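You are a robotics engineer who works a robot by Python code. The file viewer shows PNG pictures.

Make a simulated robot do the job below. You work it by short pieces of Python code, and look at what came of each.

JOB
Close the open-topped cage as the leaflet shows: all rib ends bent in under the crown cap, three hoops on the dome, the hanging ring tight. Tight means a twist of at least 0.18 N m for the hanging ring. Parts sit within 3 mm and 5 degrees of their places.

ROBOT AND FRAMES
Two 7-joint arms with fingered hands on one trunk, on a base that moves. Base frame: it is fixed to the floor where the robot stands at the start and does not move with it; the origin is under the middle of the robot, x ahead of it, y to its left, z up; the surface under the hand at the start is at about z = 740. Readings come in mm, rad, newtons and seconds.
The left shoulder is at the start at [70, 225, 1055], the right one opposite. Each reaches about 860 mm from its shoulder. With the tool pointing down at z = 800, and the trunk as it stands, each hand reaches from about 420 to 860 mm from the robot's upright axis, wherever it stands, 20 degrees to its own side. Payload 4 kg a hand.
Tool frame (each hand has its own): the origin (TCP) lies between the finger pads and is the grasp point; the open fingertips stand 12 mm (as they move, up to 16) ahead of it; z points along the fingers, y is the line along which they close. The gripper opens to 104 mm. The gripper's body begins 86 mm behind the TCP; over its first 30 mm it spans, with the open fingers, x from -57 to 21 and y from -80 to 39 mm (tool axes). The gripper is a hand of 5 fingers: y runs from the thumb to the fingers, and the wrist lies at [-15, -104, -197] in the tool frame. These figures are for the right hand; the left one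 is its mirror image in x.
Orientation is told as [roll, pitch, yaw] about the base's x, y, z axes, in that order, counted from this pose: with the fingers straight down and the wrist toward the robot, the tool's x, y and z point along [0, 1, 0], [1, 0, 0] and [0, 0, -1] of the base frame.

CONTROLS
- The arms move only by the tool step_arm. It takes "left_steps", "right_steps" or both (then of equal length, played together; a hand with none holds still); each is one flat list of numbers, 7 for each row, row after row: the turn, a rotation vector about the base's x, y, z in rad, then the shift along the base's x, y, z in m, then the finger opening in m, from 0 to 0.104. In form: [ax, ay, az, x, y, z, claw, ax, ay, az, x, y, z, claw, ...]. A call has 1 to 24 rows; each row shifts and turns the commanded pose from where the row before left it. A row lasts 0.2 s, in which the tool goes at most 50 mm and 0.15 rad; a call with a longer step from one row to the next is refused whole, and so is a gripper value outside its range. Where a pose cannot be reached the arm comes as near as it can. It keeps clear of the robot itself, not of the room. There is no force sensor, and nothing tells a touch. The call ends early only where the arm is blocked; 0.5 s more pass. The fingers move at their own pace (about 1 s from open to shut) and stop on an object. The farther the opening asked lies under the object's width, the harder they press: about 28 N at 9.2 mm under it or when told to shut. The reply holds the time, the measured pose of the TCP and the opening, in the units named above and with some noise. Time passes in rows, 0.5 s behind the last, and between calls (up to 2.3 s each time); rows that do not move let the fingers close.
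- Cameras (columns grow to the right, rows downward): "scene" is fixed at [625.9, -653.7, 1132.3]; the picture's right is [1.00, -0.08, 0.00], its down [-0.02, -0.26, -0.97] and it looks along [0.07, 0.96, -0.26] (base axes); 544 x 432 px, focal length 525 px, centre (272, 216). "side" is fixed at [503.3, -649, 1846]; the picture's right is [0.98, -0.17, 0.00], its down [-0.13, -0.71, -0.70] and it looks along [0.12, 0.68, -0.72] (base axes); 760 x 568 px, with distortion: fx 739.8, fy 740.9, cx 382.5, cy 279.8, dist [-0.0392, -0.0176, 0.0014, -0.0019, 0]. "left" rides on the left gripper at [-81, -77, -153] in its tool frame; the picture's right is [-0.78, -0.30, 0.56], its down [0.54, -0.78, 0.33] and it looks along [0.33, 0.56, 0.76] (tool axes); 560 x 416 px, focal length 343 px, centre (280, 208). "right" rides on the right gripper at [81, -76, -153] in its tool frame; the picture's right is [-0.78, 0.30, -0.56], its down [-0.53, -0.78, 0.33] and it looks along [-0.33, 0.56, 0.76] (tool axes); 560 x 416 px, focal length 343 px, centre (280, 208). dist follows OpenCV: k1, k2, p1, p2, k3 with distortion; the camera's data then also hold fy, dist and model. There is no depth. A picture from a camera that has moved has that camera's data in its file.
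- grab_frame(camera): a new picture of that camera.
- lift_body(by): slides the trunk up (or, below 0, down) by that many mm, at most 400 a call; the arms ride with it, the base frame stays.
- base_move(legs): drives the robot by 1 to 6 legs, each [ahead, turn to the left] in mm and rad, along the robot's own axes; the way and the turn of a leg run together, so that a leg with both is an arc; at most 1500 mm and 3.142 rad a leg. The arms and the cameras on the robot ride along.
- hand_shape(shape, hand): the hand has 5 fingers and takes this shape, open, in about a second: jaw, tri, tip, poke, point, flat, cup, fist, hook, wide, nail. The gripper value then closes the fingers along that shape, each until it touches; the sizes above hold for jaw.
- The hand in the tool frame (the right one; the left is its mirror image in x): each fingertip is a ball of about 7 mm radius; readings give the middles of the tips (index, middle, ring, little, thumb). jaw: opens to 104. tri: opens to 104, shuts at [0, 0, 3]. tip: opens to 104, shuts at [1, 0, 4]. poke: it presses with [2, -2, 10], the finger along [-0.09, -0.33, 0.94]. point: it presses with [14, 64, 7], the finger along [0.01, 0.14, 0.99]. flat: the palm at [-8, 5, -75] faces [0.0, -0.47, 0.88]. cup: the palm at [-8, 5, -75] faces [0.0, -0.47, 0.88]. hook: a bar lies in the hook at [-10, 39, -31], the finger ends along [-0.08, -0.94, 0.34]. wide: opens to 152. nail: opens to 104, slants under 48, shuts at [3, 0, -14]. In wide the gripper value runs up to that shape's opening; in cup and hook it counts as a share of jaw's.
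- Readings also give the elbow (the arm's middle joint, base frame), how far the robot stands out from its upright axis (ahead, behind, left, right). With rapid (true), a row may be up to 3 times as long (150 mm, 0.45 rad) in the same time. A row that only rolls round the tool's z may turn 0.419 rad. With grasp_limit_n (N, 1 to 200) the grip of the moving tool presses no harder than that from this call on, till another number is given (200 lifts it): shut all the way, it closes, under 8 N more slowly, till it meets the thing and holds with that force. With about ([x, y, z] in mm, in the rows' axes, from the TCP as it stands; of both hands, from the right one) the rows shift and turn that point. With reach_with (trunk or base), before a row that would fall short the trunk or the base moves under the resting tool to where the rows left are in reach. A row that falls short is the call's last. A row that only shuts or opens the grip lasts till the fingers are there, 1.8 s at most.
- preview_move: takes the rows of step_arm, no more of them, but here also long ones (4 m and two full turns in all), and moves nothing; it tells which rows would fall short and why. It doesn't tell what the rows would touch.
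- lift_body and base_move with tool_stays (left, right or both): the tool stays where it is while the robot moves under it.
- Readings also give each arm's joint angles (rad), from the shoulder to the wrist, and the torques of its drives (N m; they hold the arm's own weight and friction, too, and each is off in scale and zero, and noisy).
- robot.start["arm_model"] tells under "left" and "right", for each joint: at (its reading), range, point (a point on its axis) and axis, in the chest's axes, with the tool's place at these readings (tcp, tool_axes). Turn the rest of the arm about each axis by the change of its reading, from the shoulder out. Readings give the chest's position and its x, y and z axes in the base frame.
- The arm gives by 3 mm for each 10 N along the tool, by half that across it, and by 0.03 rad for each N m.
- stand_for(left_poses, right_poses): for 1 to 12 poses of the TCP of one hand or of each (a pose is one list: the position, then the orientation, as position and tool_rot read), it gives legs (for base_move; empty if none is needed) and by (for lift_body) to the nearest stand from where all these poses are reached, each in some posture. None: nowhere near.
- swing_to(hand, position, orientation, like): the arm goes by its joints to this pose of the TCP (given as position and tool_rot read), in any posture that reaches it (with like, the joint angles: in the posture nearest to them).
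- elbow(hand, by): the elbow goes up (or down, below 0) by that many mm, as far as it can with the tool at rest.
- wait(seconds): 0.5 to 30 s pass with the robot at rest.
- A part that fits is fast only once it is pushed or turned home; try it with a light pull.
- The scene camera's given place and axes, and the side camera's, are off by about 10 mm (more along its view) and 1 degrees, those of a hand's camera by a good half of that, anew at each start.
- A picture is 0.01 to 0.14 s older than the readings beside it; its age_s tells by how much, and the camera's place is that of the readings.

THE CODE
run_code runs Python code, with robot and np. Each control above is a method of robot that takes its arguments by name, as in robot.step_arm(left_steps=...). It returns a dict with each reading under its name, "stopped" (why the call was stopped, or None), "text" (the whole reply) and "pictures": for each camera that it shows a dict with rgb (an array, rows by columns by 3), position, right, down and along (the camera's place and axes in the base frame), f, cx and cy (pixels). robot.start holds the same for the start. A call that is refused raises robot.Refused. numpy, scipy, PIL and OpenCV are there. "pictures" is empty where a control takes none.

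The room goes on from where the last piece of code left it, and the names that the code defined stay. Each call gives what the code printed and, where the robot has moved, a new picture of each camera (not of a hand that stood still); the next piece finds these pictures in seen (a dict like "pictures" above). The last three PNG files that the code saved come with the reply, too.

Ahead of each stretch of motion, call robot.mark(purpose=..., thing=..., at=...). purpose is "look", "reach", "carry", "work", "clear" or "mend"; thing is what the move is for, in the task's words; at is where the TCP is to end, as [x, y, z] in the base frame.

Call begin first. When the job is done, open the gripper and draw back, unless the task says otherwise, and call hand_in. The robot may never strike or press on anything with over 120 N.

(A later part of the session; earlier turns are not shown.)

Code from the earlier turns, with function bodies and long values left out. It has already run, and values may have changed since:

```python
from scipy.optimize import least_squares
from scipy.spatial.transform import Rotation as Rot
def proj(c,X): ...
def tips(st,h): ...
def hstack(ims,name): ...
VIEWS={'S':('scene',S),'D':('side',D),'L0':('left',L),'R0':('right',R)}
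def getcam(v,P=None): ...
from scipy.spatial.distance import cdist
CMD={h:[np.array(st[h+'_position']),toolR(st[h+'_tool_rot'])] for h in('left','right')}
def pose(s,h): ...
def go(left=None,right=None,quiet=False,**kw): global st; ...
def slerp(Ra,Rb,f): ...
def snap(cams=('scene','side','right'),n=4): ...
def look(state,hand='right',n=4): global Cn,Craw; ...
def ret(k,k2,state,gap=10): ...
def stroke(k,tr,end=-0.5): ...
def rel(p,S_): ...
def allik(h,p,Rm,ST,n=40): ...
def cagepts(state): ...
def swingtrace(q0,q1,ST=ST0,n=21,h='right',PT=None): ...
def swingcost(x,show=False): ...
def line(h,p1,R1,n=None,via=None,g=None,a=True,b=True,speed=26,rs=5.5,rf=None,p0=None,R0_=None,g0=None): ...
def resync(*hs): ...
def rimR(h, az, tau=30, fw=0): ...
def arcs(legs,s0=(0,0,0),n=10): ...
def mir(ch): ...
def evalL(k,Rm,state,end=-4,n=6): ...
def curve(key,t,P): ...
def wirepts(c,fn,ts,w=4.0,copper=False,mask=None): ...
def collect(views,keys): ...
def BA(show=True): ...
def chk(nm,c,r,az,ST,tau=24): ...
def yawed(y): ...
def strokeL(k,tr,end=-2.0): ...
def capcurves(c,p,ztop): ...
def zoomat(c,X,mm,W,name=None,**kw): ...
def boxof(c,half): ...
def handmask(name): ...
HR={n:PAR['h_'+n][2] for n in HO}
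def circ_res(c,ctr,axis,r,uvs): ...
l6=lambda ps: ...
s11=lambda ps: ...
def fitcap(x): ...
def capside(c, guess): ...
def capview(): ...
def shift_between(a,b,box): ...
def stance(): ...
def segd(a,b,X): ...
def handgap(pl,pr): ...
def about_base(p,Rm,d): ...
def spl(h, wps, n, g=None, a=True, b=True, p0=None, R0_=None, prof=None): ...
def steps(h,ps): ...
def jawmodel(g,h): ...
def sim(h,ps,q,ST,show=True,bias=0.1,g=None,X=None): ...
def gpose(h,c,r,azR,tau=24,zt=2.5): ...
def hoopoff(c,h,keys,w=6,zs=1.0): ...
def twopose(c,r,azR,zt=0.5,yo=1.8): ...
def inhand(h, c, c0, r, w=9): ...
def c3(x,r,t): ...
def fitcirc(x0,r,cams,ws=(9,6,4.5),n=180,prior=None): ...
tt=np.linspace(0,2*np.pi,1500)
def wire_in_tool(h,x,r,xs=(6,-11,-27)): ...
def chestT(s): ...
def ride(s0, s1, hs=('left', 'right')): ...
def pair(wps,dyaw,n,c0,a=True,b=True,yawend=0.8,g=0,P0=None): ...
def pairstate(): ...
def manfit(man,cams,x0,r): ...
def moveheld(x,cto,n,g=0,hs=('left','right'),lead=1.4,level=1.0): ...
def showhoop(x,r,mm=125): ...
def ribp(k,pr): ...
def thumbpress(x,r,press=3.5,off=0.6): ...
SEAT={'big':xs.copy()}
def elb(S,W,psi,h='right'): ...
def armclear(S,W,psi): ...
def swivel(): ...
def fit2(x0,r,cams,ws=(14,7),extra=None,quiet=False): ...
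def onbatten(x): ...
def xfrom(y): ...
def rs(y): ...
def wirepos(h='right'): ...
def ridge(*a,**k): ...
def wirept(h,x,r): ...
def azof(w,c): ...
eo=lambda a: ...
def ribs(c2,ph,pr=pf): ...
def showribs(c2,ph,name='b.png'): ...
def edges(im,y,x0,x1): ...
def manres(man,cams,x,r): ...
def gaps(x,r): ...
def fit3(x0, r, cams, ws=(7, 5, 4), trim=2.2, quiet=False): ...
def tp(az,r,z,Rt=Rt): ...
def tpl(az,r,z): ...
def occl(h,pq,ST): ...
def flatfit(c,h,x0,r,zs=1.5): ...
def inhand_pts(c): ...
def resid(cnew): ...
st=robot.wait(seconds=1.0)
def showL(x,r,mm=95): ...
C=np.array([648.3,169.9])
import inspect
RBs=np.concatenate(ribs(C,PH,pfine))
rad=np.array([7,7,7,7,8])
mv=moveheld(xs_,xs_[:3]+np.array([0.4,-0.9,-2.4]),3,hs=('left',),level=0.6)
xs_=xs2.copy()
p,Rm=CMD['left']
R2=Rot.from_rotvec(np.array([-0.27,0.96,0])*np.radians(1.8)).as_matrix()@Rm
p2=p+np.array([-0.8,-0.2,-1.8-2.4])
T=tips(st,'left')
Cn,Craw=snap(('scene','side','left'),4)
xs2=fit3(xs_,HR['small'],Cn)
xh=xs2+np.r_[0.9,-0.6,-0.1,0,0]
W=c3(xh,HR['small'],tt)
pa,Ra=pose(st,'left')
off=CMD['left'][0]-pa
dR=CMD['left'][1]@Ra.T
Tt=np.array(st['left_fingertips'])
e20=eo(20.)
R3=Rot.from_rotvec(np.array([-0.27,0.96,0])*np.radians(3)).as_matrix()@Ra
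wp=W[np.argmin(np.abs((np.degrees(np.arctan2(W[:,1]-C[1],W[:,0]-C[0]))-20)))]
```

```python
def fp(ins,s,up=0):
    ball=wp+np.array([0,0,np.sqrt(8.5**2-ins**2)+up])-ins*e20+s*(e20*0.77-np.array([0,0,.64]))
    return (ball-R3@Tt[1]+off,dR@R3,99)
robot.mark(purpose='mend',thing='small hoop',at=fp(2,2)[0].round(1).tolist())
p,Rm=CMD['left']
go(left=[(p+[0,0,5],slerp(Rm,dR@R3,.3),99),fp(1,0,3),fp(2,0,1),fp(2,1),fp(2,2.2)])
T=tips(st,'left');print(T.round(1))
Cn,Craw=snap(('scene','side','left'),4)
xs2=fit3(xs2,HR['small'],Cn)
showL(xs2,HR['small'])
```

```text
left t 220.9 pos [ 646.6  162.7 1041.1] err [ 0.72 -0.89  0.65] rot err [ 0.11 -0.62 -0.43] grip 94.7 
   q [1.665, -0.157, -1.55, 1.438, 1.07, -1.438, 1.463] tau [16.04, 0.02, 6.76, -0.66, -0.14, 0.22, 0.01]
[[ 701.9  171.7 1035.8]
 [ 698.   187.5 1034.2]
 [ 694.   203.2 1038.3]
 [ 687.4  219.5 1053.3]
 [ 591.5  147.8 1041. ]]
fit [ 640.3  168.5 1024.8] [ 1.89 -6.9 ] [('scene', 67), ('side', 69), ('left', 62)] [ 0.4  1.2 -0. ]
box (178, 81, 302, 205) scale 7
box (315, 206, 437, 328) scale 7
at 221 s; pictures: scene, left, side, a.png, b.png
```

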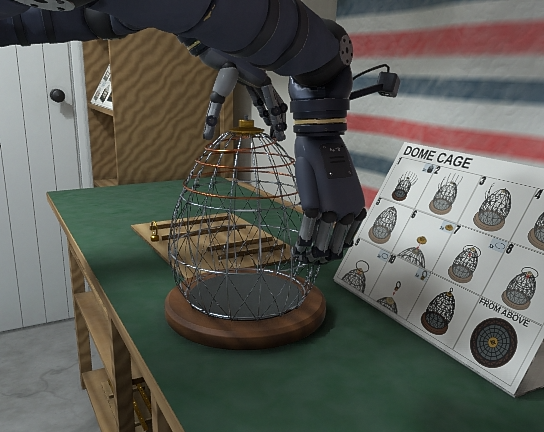

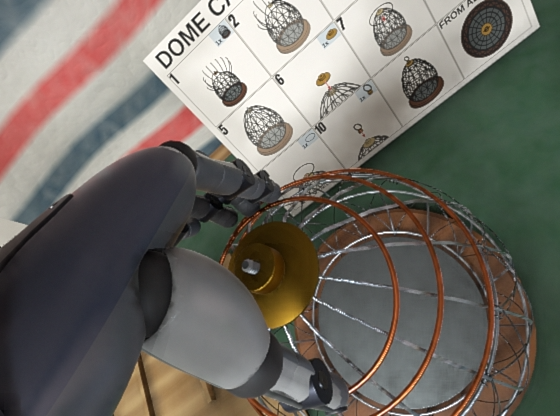

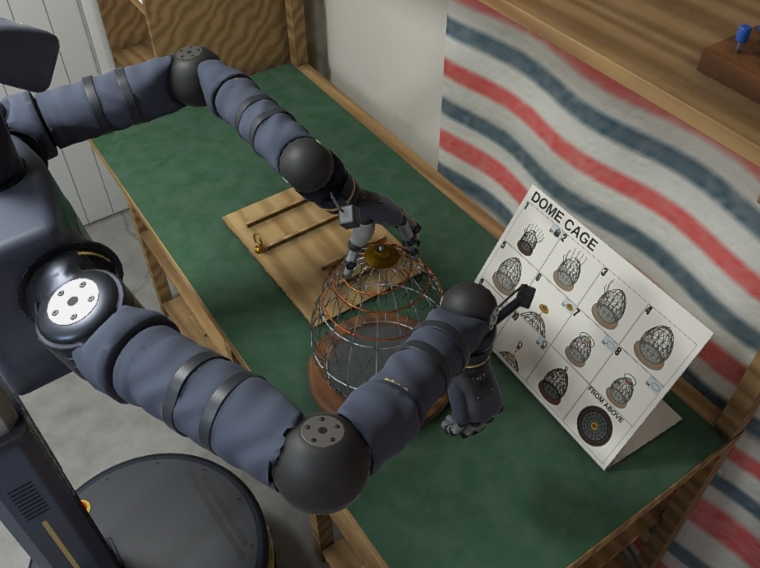

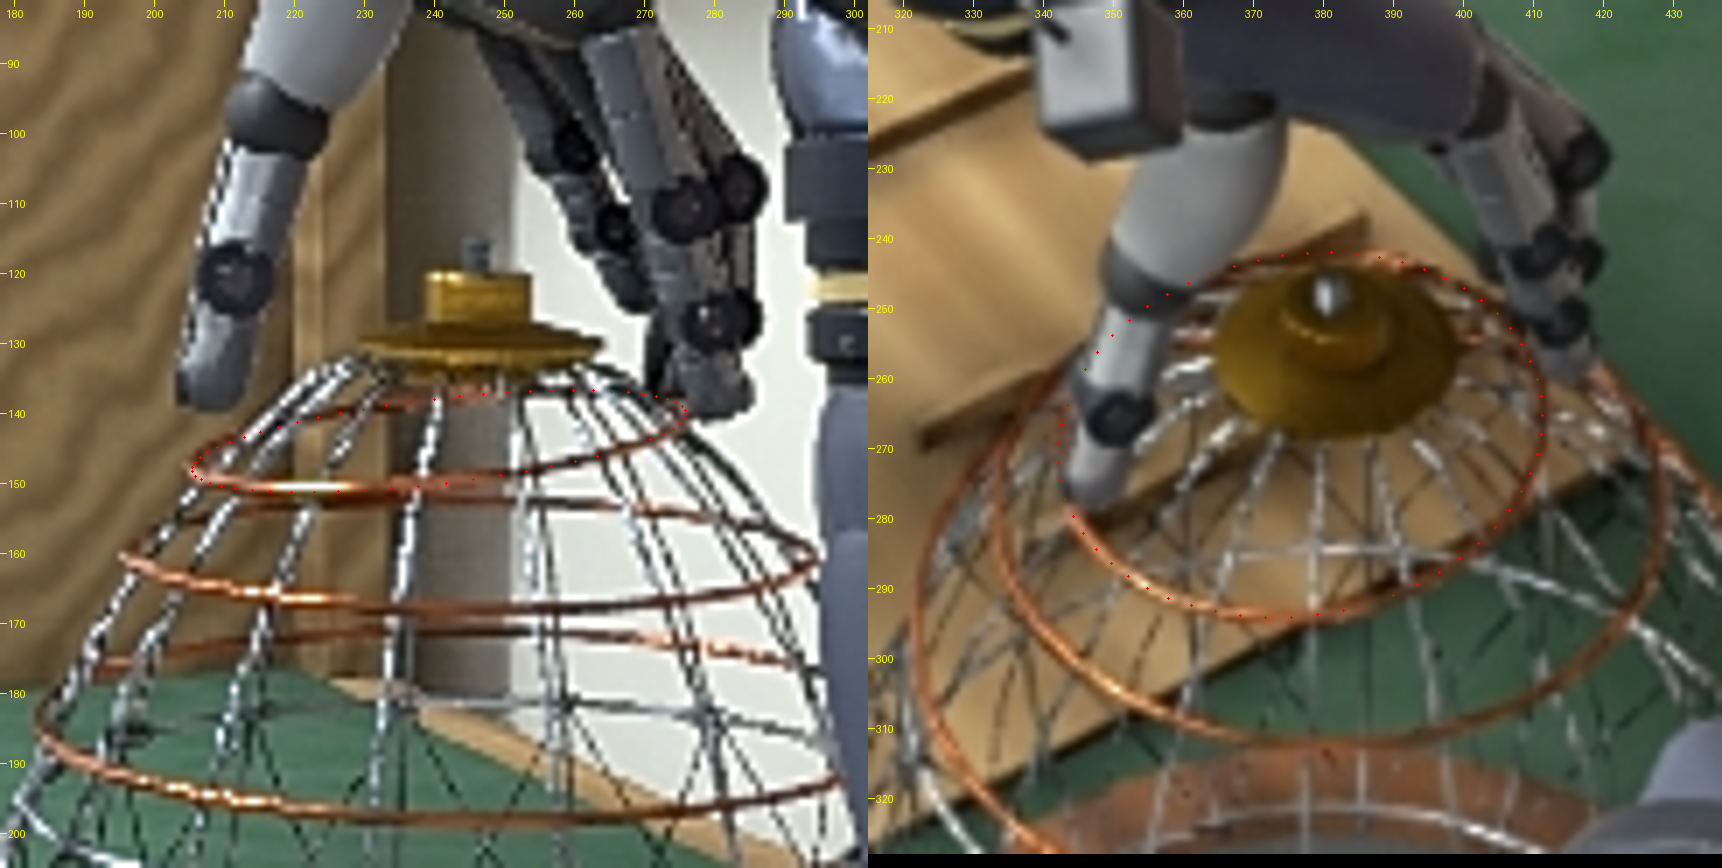

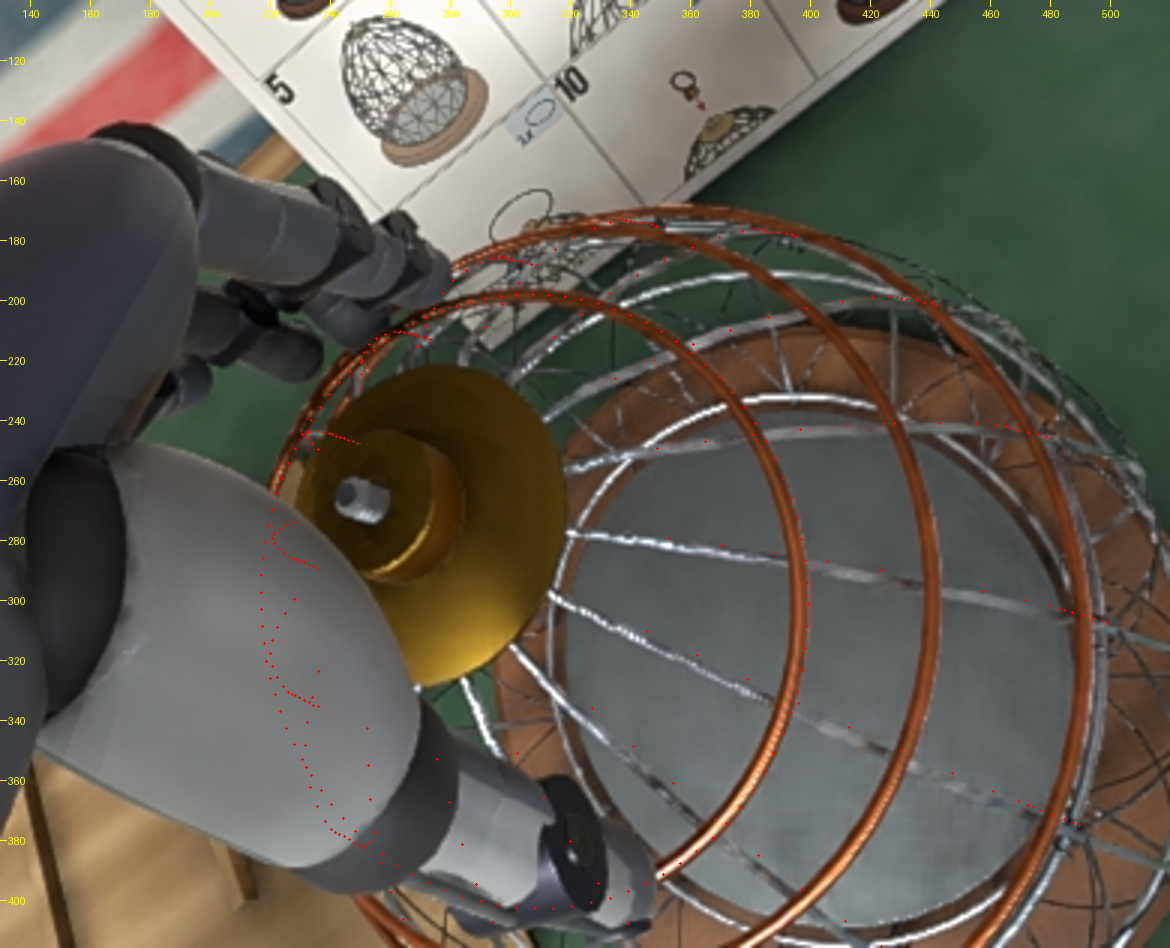

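```python
robot.mark(purpose='mend',thing='small hoop',at=[650.6,165.5,1030])
p,Rm=CMD['left']
Rrel=mv['left'][-1][1]
go(left=[(p+[1,0.3,0],Rm,132),(np.array([650.6,165.8,1035.]),slerp(Rm,Rrel,.5),132),(np.array([650.6,165.8,1031.]),Rrel,132)])
T=tips(st,'left');print(T.round(1),[round(np.degrees(np.arctan2(*(t[:2]-C[:2])[::-1])),1) for t in T],np.linalg.norm(T[:,:2]-C[:2],axis=1).round(1))
Cn,Craw=snap(('scene','side','left'),4)
xs2=fit3(xs2,HR['small'],Cn)
W=c3(xs2,HR['small'],tt);print((cdist(T,W).min(1)).round(1),(cdist(T,RBs).min(1)-rad-1.2).round(1))
showL(xs2,HR['small'])
```

```text
left t 222.0 pos [ 649.   165.4 1031.2] err [-1.6 -0.4  0.2] rot err [ 0.04 -0.19 -0.37] grip 131.4 
   q [1.653, -0.147, -1.59, 1.491, 0.979, -1.417, 1.527] tau [17.19, 0.63, 7.53, -0.65, -0.61, 0.08, 0.05]
[[ 720.4  178.7 1041. ]
 [ 715.8  196.5 1037.8]
 [ 712.8  211.1 1041.4]
 [ 702.9  226.1 1059.2]
 [ 578.3  146.3 1033.9]] [np.float64(7.0), np.float64(21.5), np.float64(32.6), np.float64(45.8), np.float64(-161.4)] [72.6 72.5 76.6 78.4 73.9]
fit [ 640.4  168.3 1025. ] [ 1.9  -6.79] [('scene', 66), ('side', 68), ('left', 45)] [ 0.4 -0.3 -0.1]
[27.8 26.7 31.2 41.6 19.4] [18.5 18.3 21.5 36.6 15.9]
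box (178, 81, 302, 205) scale 7
box (315, 206, 437, 328) scale 7
at 222 s; pictures: scene, left, side, a.png, b.png
```

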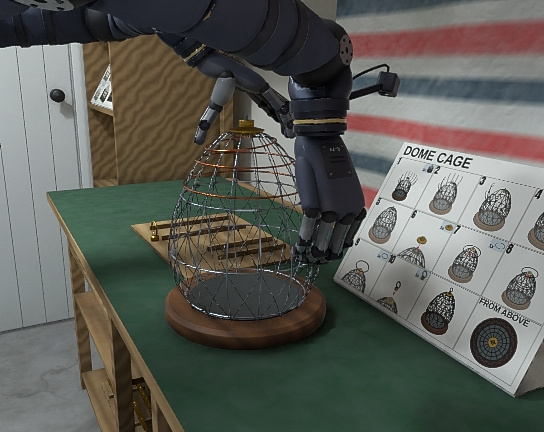

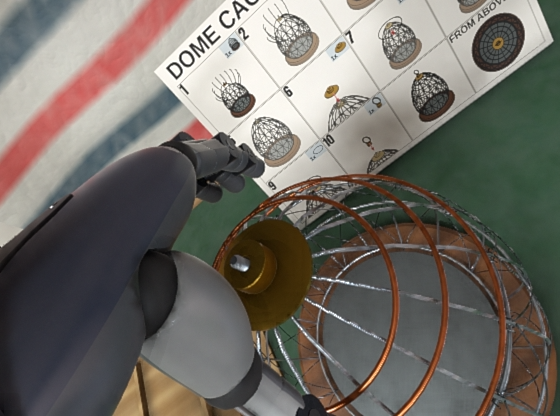

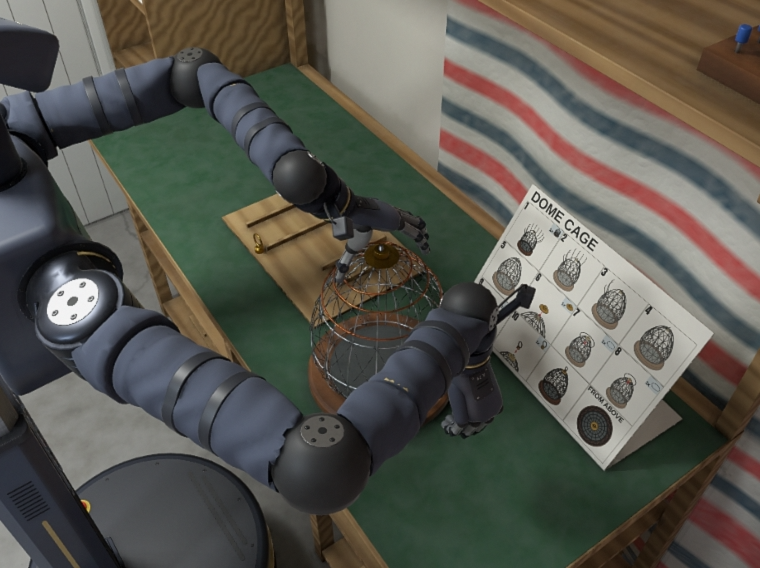

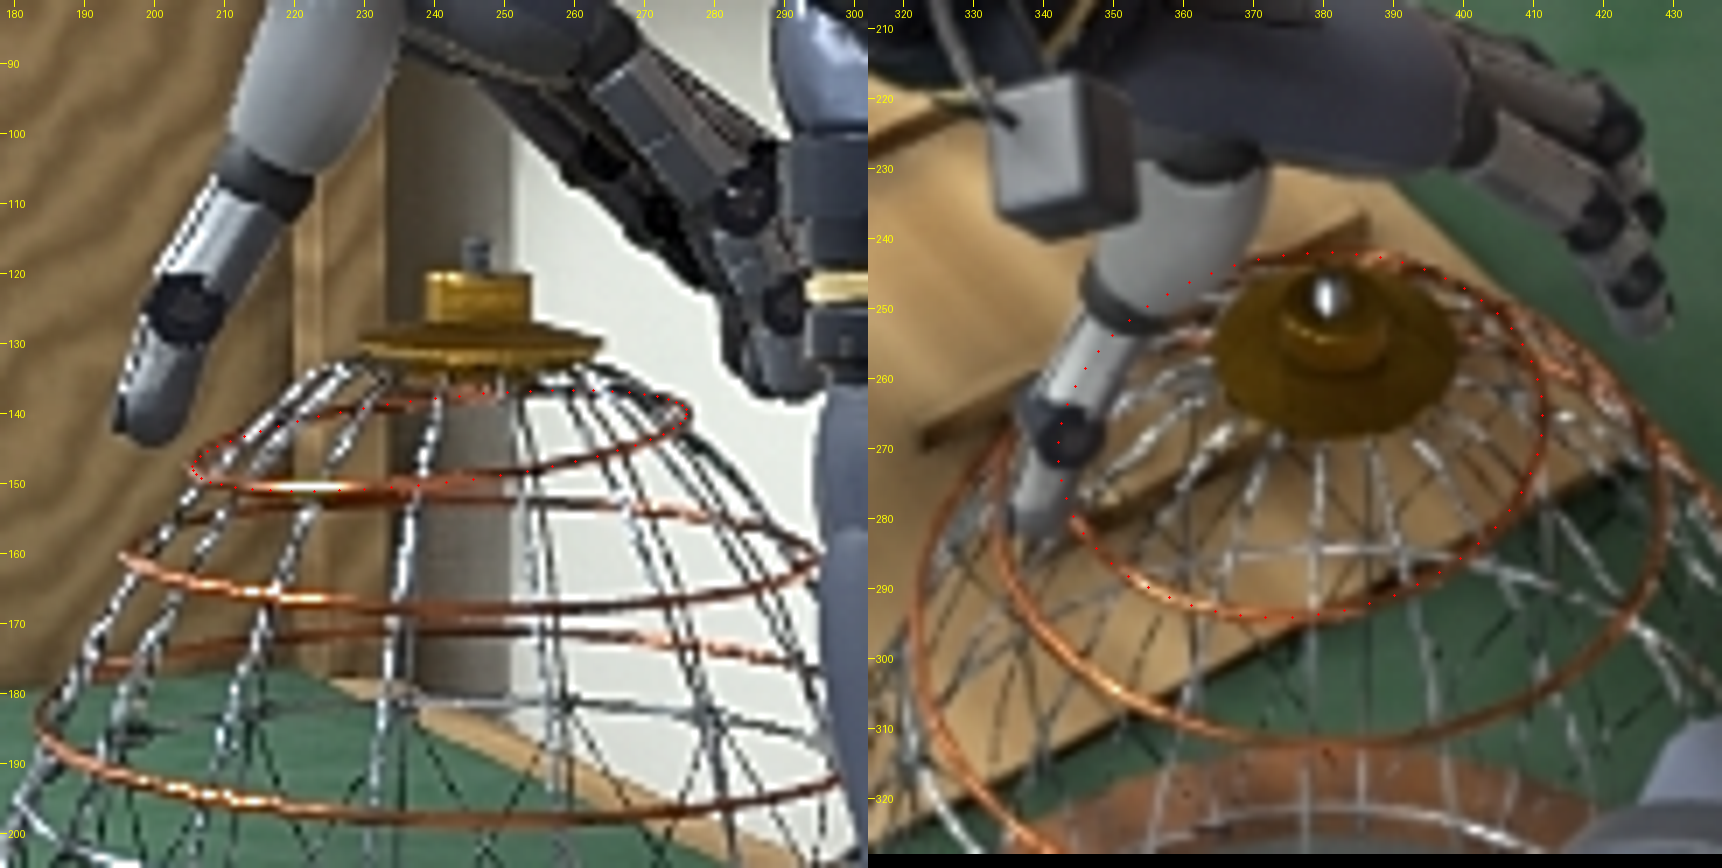

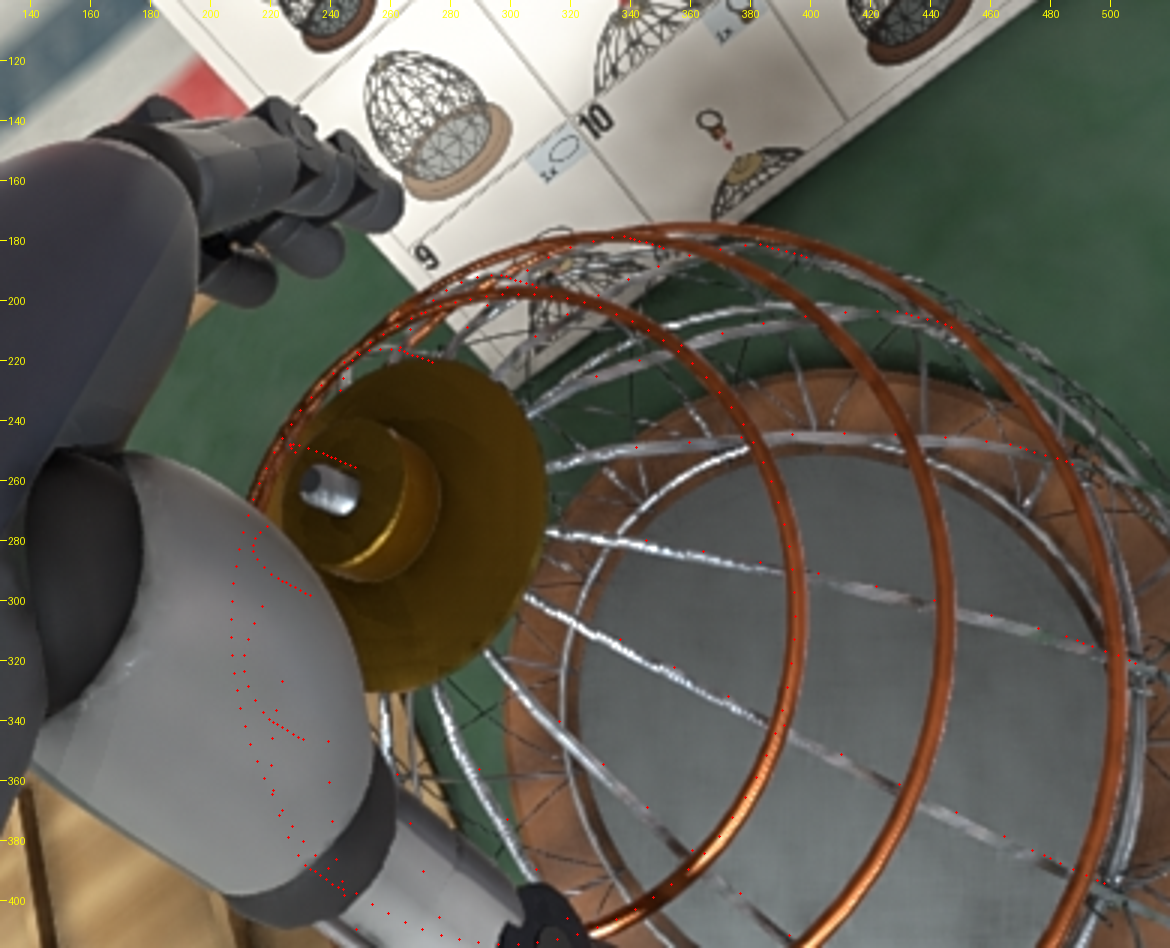

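```python
pa,Ra=pose(st,'left');off=(CMD['left'][0]-pa)*0.5;dR=CMD['left'][1]@Ra.T
Tt=np.array(st['left_fingertips'])
R3=Rot.from_rotvec(np.array([0.27,-0.96,0])*np.radians(8)).as_matrix()@Ra
Ct=np.array([647.9,170.6,0]);e2=eo(200.)
def th(r,z):
    ball=Ct+r*e2+[0,0,z];return (ball-R3@Tt[4]+off,dR@R3,132)
for r,z in((75,1024),(73.5,1017.5),(70,1017.5),(67,1020),(64.3,1022.3),(62.3,1024)):
    P=th(r,z);T2=P[0]-off+Tt@R3.T;print(r,z,P[0].round(1),(cdist(T2,W).min(1)).round(1),(cdist(T2,RBs).min(1)-rad-1.2).round(1),(cdist(T2,c3(SEAT['mid'],HR['mid'],tt)).min(1)).round(1))
a=th(75,1025);a=(a[0]*0.6+CMD['left'][0]*0.4,slerp(CMD['left'][1],a[1],.55),132)
go(left=[a,th(75,1020),th(73.5,1017.5),th(70,1017.5),th(67,1020),th(64.5,1022.2)])
T=tips(st,'left');print(T.round(1),np.linalg.norm(T[4,:2]-Ct[:2]))
Cn,Craw=snap(('scene','side','left'),4)
xs2=fit3(xs2*0.3+0.7*SEAT['small'],HR['small'],Cn)
W=c3(xs2,HR['small'],tt);print((cdist(T,W).min(1)).round(1),(cdist(T,RBs).min(1)-rad-1.2).round(1))
showL(xs2,HR['small'])
```

```text
75 1024 [ 648.6  164.2 1031.4] [30.1 28.1 32.8 45.1 13.9] [23.9 23.2 26.5 39.6 11.7] [51.3 48.3 51.9 69.  25.1]
73.5 1017.5 [ 650.   164.7 1024.9] [27.6 26.2 30.6 40.7 11.2] [20.  19.9 22.7 35.7  7.8] [44.7 41.7 45.3 62.4 18.8]
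70 1017.5 [ 653.3  165.9 1024.9] [30.6 29.5 33.7 42.8  7.8] [22.3 22.3 25.  37.9  5.8] [44.5 41.4 45.3 62.4 19.7]
67 1020 [ 656.1  166.9 1027.4] [34.4 33.2 37.4 46.5  5. ] [26.1 26.  28.9 41.7  5. ] [47.  43.9 48.  65.  23.1]
64.3 1022.3 [ 658.7  167.8 1029.7] [37.8 36.6 40.8 49.9  4.5] [29.5 29.5 32.4 45.2  4.4] [49.4 46.4 50.6 67.4 26.4]
62.3 1024 [ 660.6  168.5 1031.4] [40.3 39.1 43.4 52.4  5.7] [32.1 32.  35.  47.8  4. ] [51.3 48.3 52.6 69.3 28.8]
left t 223.6 pos [ 659.   166.4 1029.5] err [ 0.52 -1.34 -0.1 ] rot err [-0.13 -0.04 -0.38] grip 131.5 
   q [1.616, -0.141, -1.599, 1.55, 0.798, -1.44, 1.587] tau [16.77, -0.32, 7.06, -1.58, -0.85, 0.24, -0.02]
[[ 728.5  179.2 1049. ]
 [ 724.3  197.1 1045.8]
 [ 720.8  211.6 1049.5]
 [ 708.7  226.  1066.4]
 [ 589.5  147.4 1024.4]] 62.89643402254855
fit [ 647.4  168.8 1025.5] [ 1.   -0.09] [('scene', 94), ('side', 68), ('left', 40)] [ 1.1 -0.9  0.2]
[35.6 33.6 38.2 49.5  6.9] [29.9 29.7 32.3 45.1  4.3]
box (183, 81, 307, 205) scale 7
box (320, 205, 442, 327) scale 7
at 224 s; pictures: scene, left, side, a.png, b.png
```

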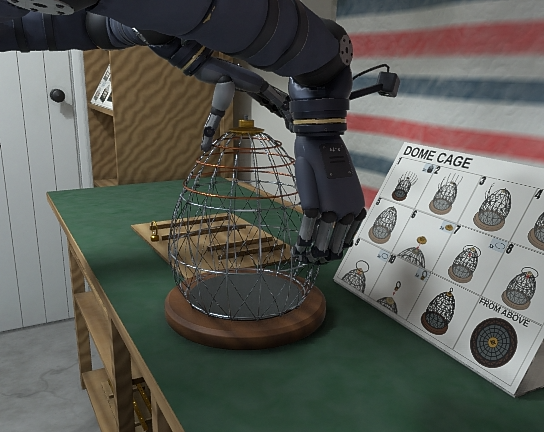

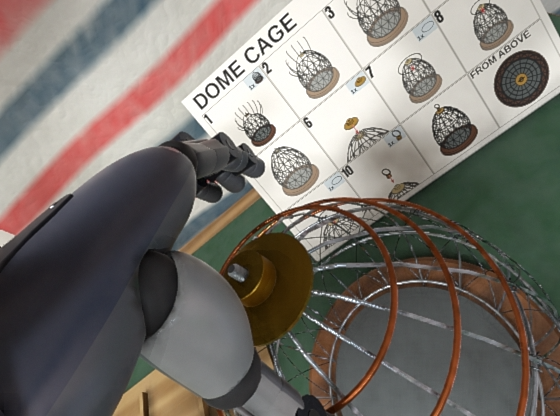

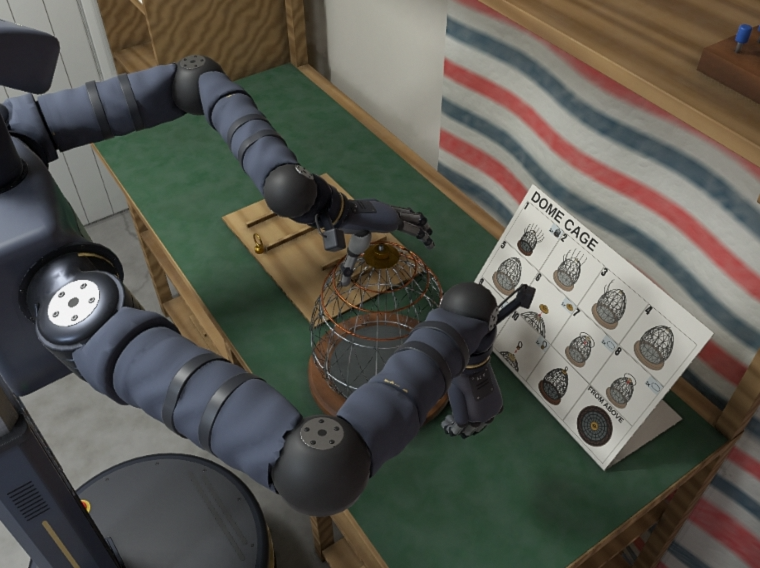

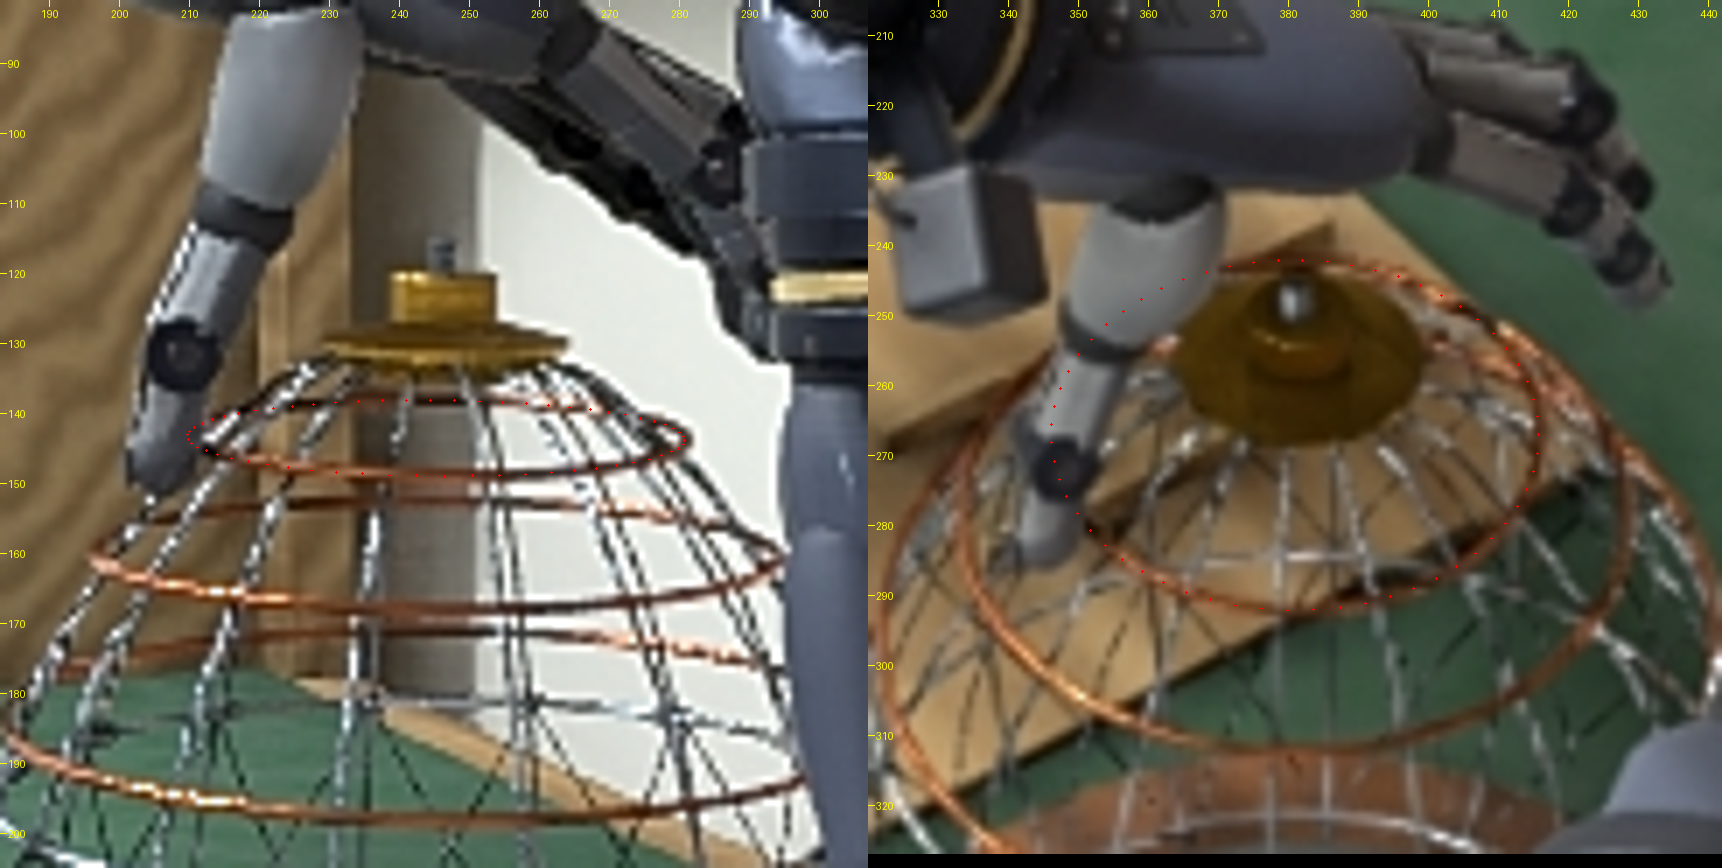

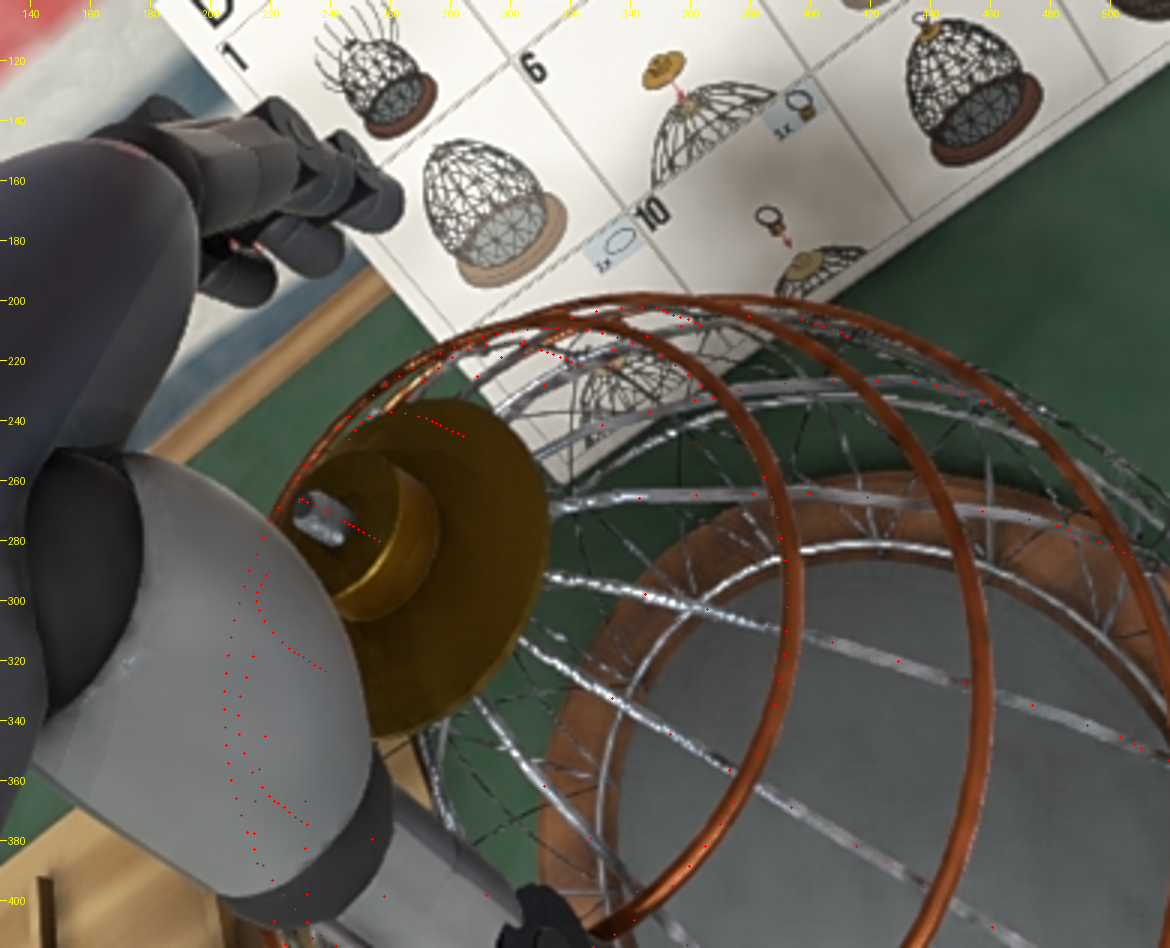

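```python
print(type(VIEWS),list(VIEWS.keys()));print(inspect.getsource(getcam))
RG=np.array([447,537,770.])
ims=[]
for k in VIEWS:
    c=getcam(k) if 1 else None
    u=proj(c,RG)[0];d=(RG-c['position'])@c['along'];H,Wd=c['rgb'].shape[:2]
    if d>0 and 0<u[0]<Wd and 0<u[1]<H:print(k,u.round(),round(d),c['position'].round())
```

```text
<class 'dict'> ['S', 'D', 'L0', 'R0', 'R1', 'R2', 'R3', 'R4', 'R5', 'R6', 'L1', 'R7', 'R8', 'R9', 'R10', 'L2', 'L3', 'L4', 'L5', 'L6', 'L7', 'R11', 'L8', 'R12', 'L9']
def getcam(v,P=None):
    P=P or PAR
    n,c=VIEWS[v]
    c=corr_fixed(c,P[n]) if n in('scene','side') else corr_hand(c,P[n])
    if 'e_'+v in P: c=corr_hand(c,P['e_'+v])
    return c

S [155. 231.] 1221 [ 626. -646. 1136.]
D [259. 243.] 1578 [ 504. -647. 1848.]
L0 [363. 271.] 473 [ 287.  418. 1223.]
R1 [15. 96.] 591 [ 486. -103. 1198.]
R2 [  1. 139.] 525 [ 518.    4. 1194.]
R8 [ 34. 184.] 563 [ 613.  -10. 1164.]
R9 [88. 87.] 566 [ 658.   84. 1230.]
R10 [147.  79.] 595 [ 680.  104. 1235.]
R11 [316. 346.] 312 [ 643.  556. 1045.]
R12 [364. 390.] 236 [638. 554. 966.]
at 224 s; pictures: none, as the robot has not moved
```

```python
hstack([zoomat(getcam(k),RG,45,800,step=5) for k in('R11','R12')],'a.png')
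Cn,Craw=snap(('scene','side'),10)
hstack([zoomat(c,RG,45,600,step=5,gain=1.4) for c in(Cn['scene'],Cn['side'],getcam('L0'))],'b.png')
hstack([zoomat(getcam(k),RG,45,600,step=5,gain=1.4) for k in('R8','R9','R10')],'c.png')
```

```text
box (266, 295, 366, 395) scale 8
box (297, 324, 429, 456) scale 6
box (134, 211, 174, 251) scale 15
box (236, 221, 280, 265) scale 14
box (330, 238, 396, 304) scale 9
box (5, 155, 61, 211) scale 11
box (60, 59, 116, 115) scale 11
box (120, 52, 172, 104) scale 12
at 224 s; pictures: a.png, b.png, c.png
```

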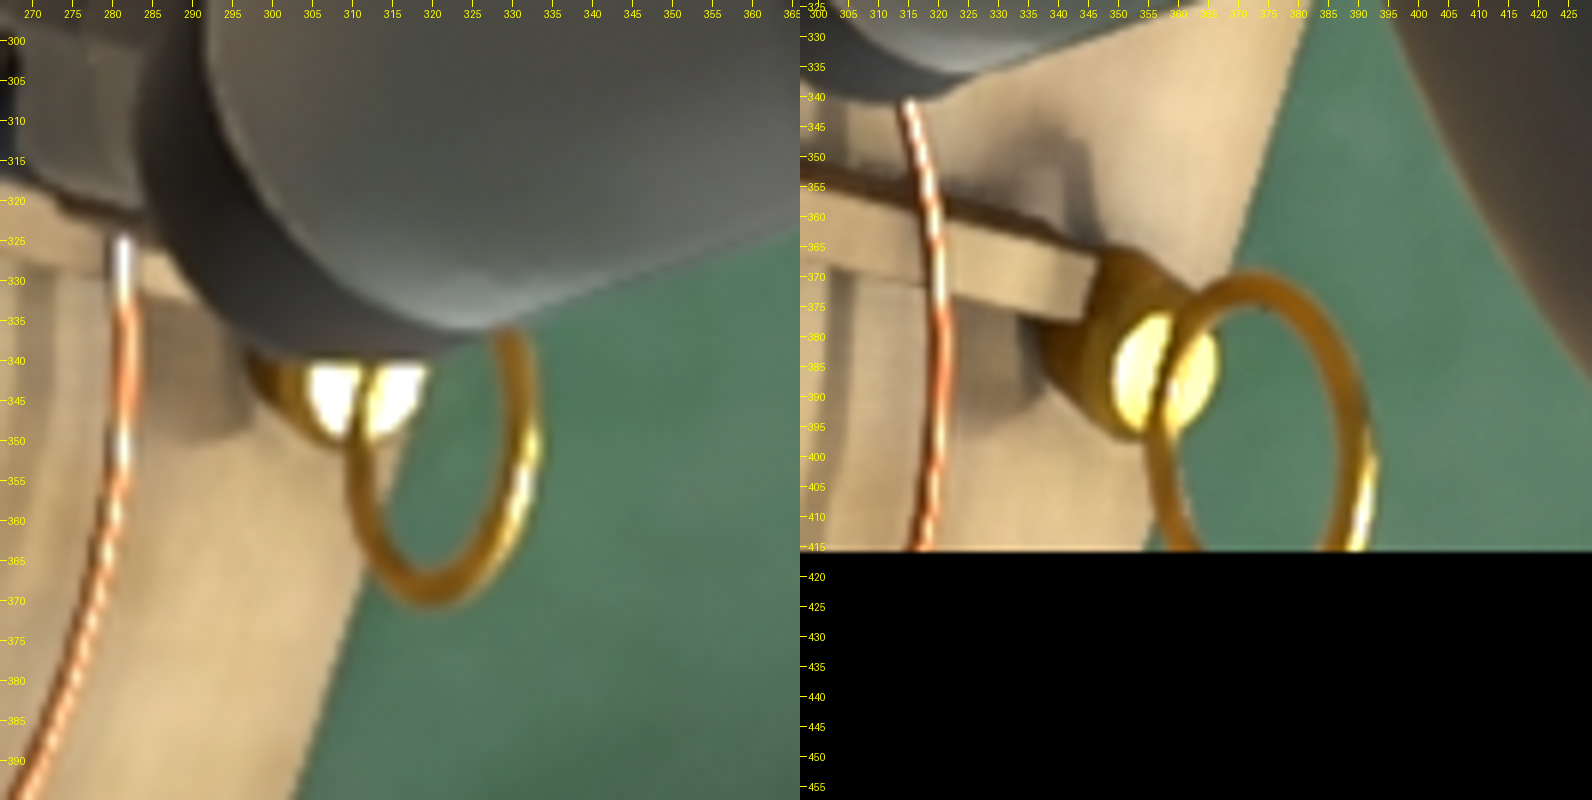

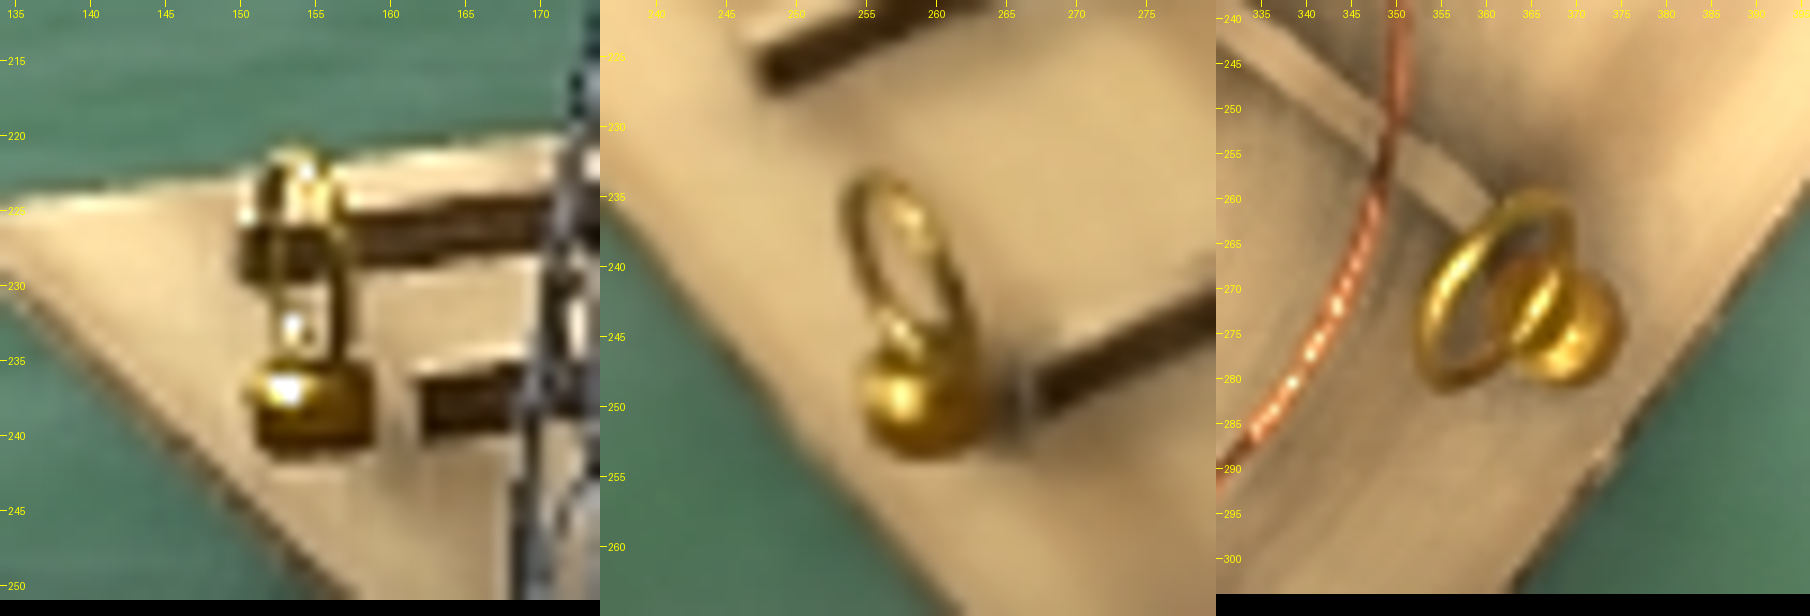

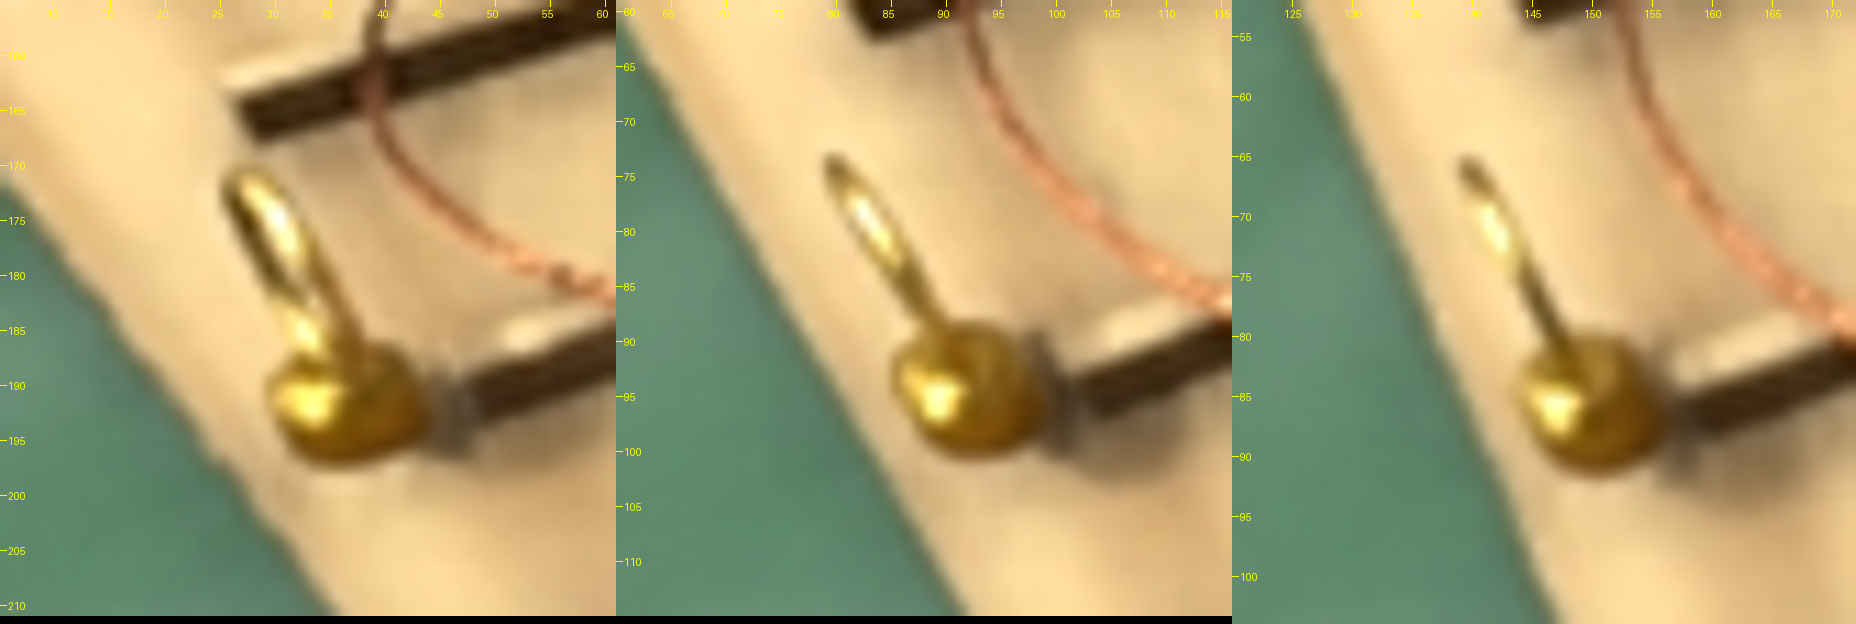

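```python
def loopP(y,t):  # centre, radius, azimuth of the loop's plane
    a=np.array([np.cos(y[4]),np.sin(y[4]),0]);return y[:3]+y[3]*(np.outer(np.cos(t),a)+np.outer(np.sin(t),[0,0,1]))
t360=np.linspace(0,2*np.pi,721)
obs={'R12':[(372,371.8),(363.7,374.8),(359,384.8),(357,399),(360,413.2),(380.3,377.3),(387.8,390.7),(390,402.3),(388.3,414)],
'R11':[(329.8,338.1),(331.2,348.8),(329.5,358.8),(324.8,366.2),(319.8,368.8),(314.1,365.6),(311,356.2),(311.2,347.5)],
'L0':[(365.4,260.2),(357.1,267.1),(354,274.7),(355.4,280.2),(361.6,277.4),(366.6,271.3),(368.6,263.6)],
'side':[(255.9,234),(254,236.4),(255.3,241.7),(258.5,236.7),(261.4,242.4)],
'R9':[(80,74),(82.7,78.5),(88,86)],'R10':[(139.7,66),(142,71.3),(146.5,79)],'scene':[(153.8,221.8),(156.6,232),(152,225)]}
cm={k:(Cn[k] if k in Cn else getcam(k)) for k in obs}
def res(y):
    o=[]
    for i,k in enumerate(obs):
        U=proj(cm[k],loopP(y,t360))+y[5+2*i:7+2*i];o+=list(cdist(np.array(obs[k]),U).min(1)/0.3)
    return np.r_[o,y[5:]/0.7]
s=least_squares(res,np.r_[447,537,778,16,np.radians(113),np.zeros(14)],x_scale=np.r_[1,1,1,1,.05,np.ones(14)]);y=s.x;print(y[:4].round(1),np.degrees(y[4]),y[5:].round(1),np.abs(s.fun).max())
LP=y[:5].copy()
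def nutC(c0,zb,prof=((0,9.5),(10,9.5),(14,6.5))):
    t=np.linspace(0,2*np.pi,40);return [np.stack([c0[0]+r*np.cos(t),c0[1]+r*np.sin(t),0*t+zb+h],1) for h,r in prof]
hstack([zoomat(cm[k],RG,32,600,step=5,curves=[proj(cm[k],loopP(LP,t360[::15]))+y[5+2*list(obs).index(k):7+2*list(obs).index(k)]]+[proj(cm[k],n_)+y[5+2*list(obs).index(k):7+2*list(obs).index(k)] for n_ in nutC(LP,747.8)]) for k in('R12','L0','scene')],'a.png')
hstack([zoomat(cm[k],RG,32,600,step=5,curves=[proj(cm[k],loopP(LP,t360[::15]))+y[5+2*list(obs).index(k):7+2*list(obs).index(k)]]+[proj(cm[k],n_)+y[5+2*list(obs).index(k):7+2*list(obs).index(k)] for n_ in nutC(LP,747.8)]) for k in('R9','R10','side')],'b.png')
```

```text
[446.4 537.3 779.   16. ] 119.22962138791354 [ 0.1  0.9 -0.5 -1.2  0.6 -0.2  0.   0.2  0.3 -0.2 -0.1 -0.  -0.1  0.7] 2.888159566545713
box (316, 343, 410, 437) scale 6
box (339, 247, 387, 295) scale 12
box (140, 217, 168, 245) scale 21
box (68, 67, 108, 107) scale 15
box (127, 59, 165, 97) scale 16
box (242, 227, 274, 259) scale 19
at 224 s; pictures: a.png, b.png
```

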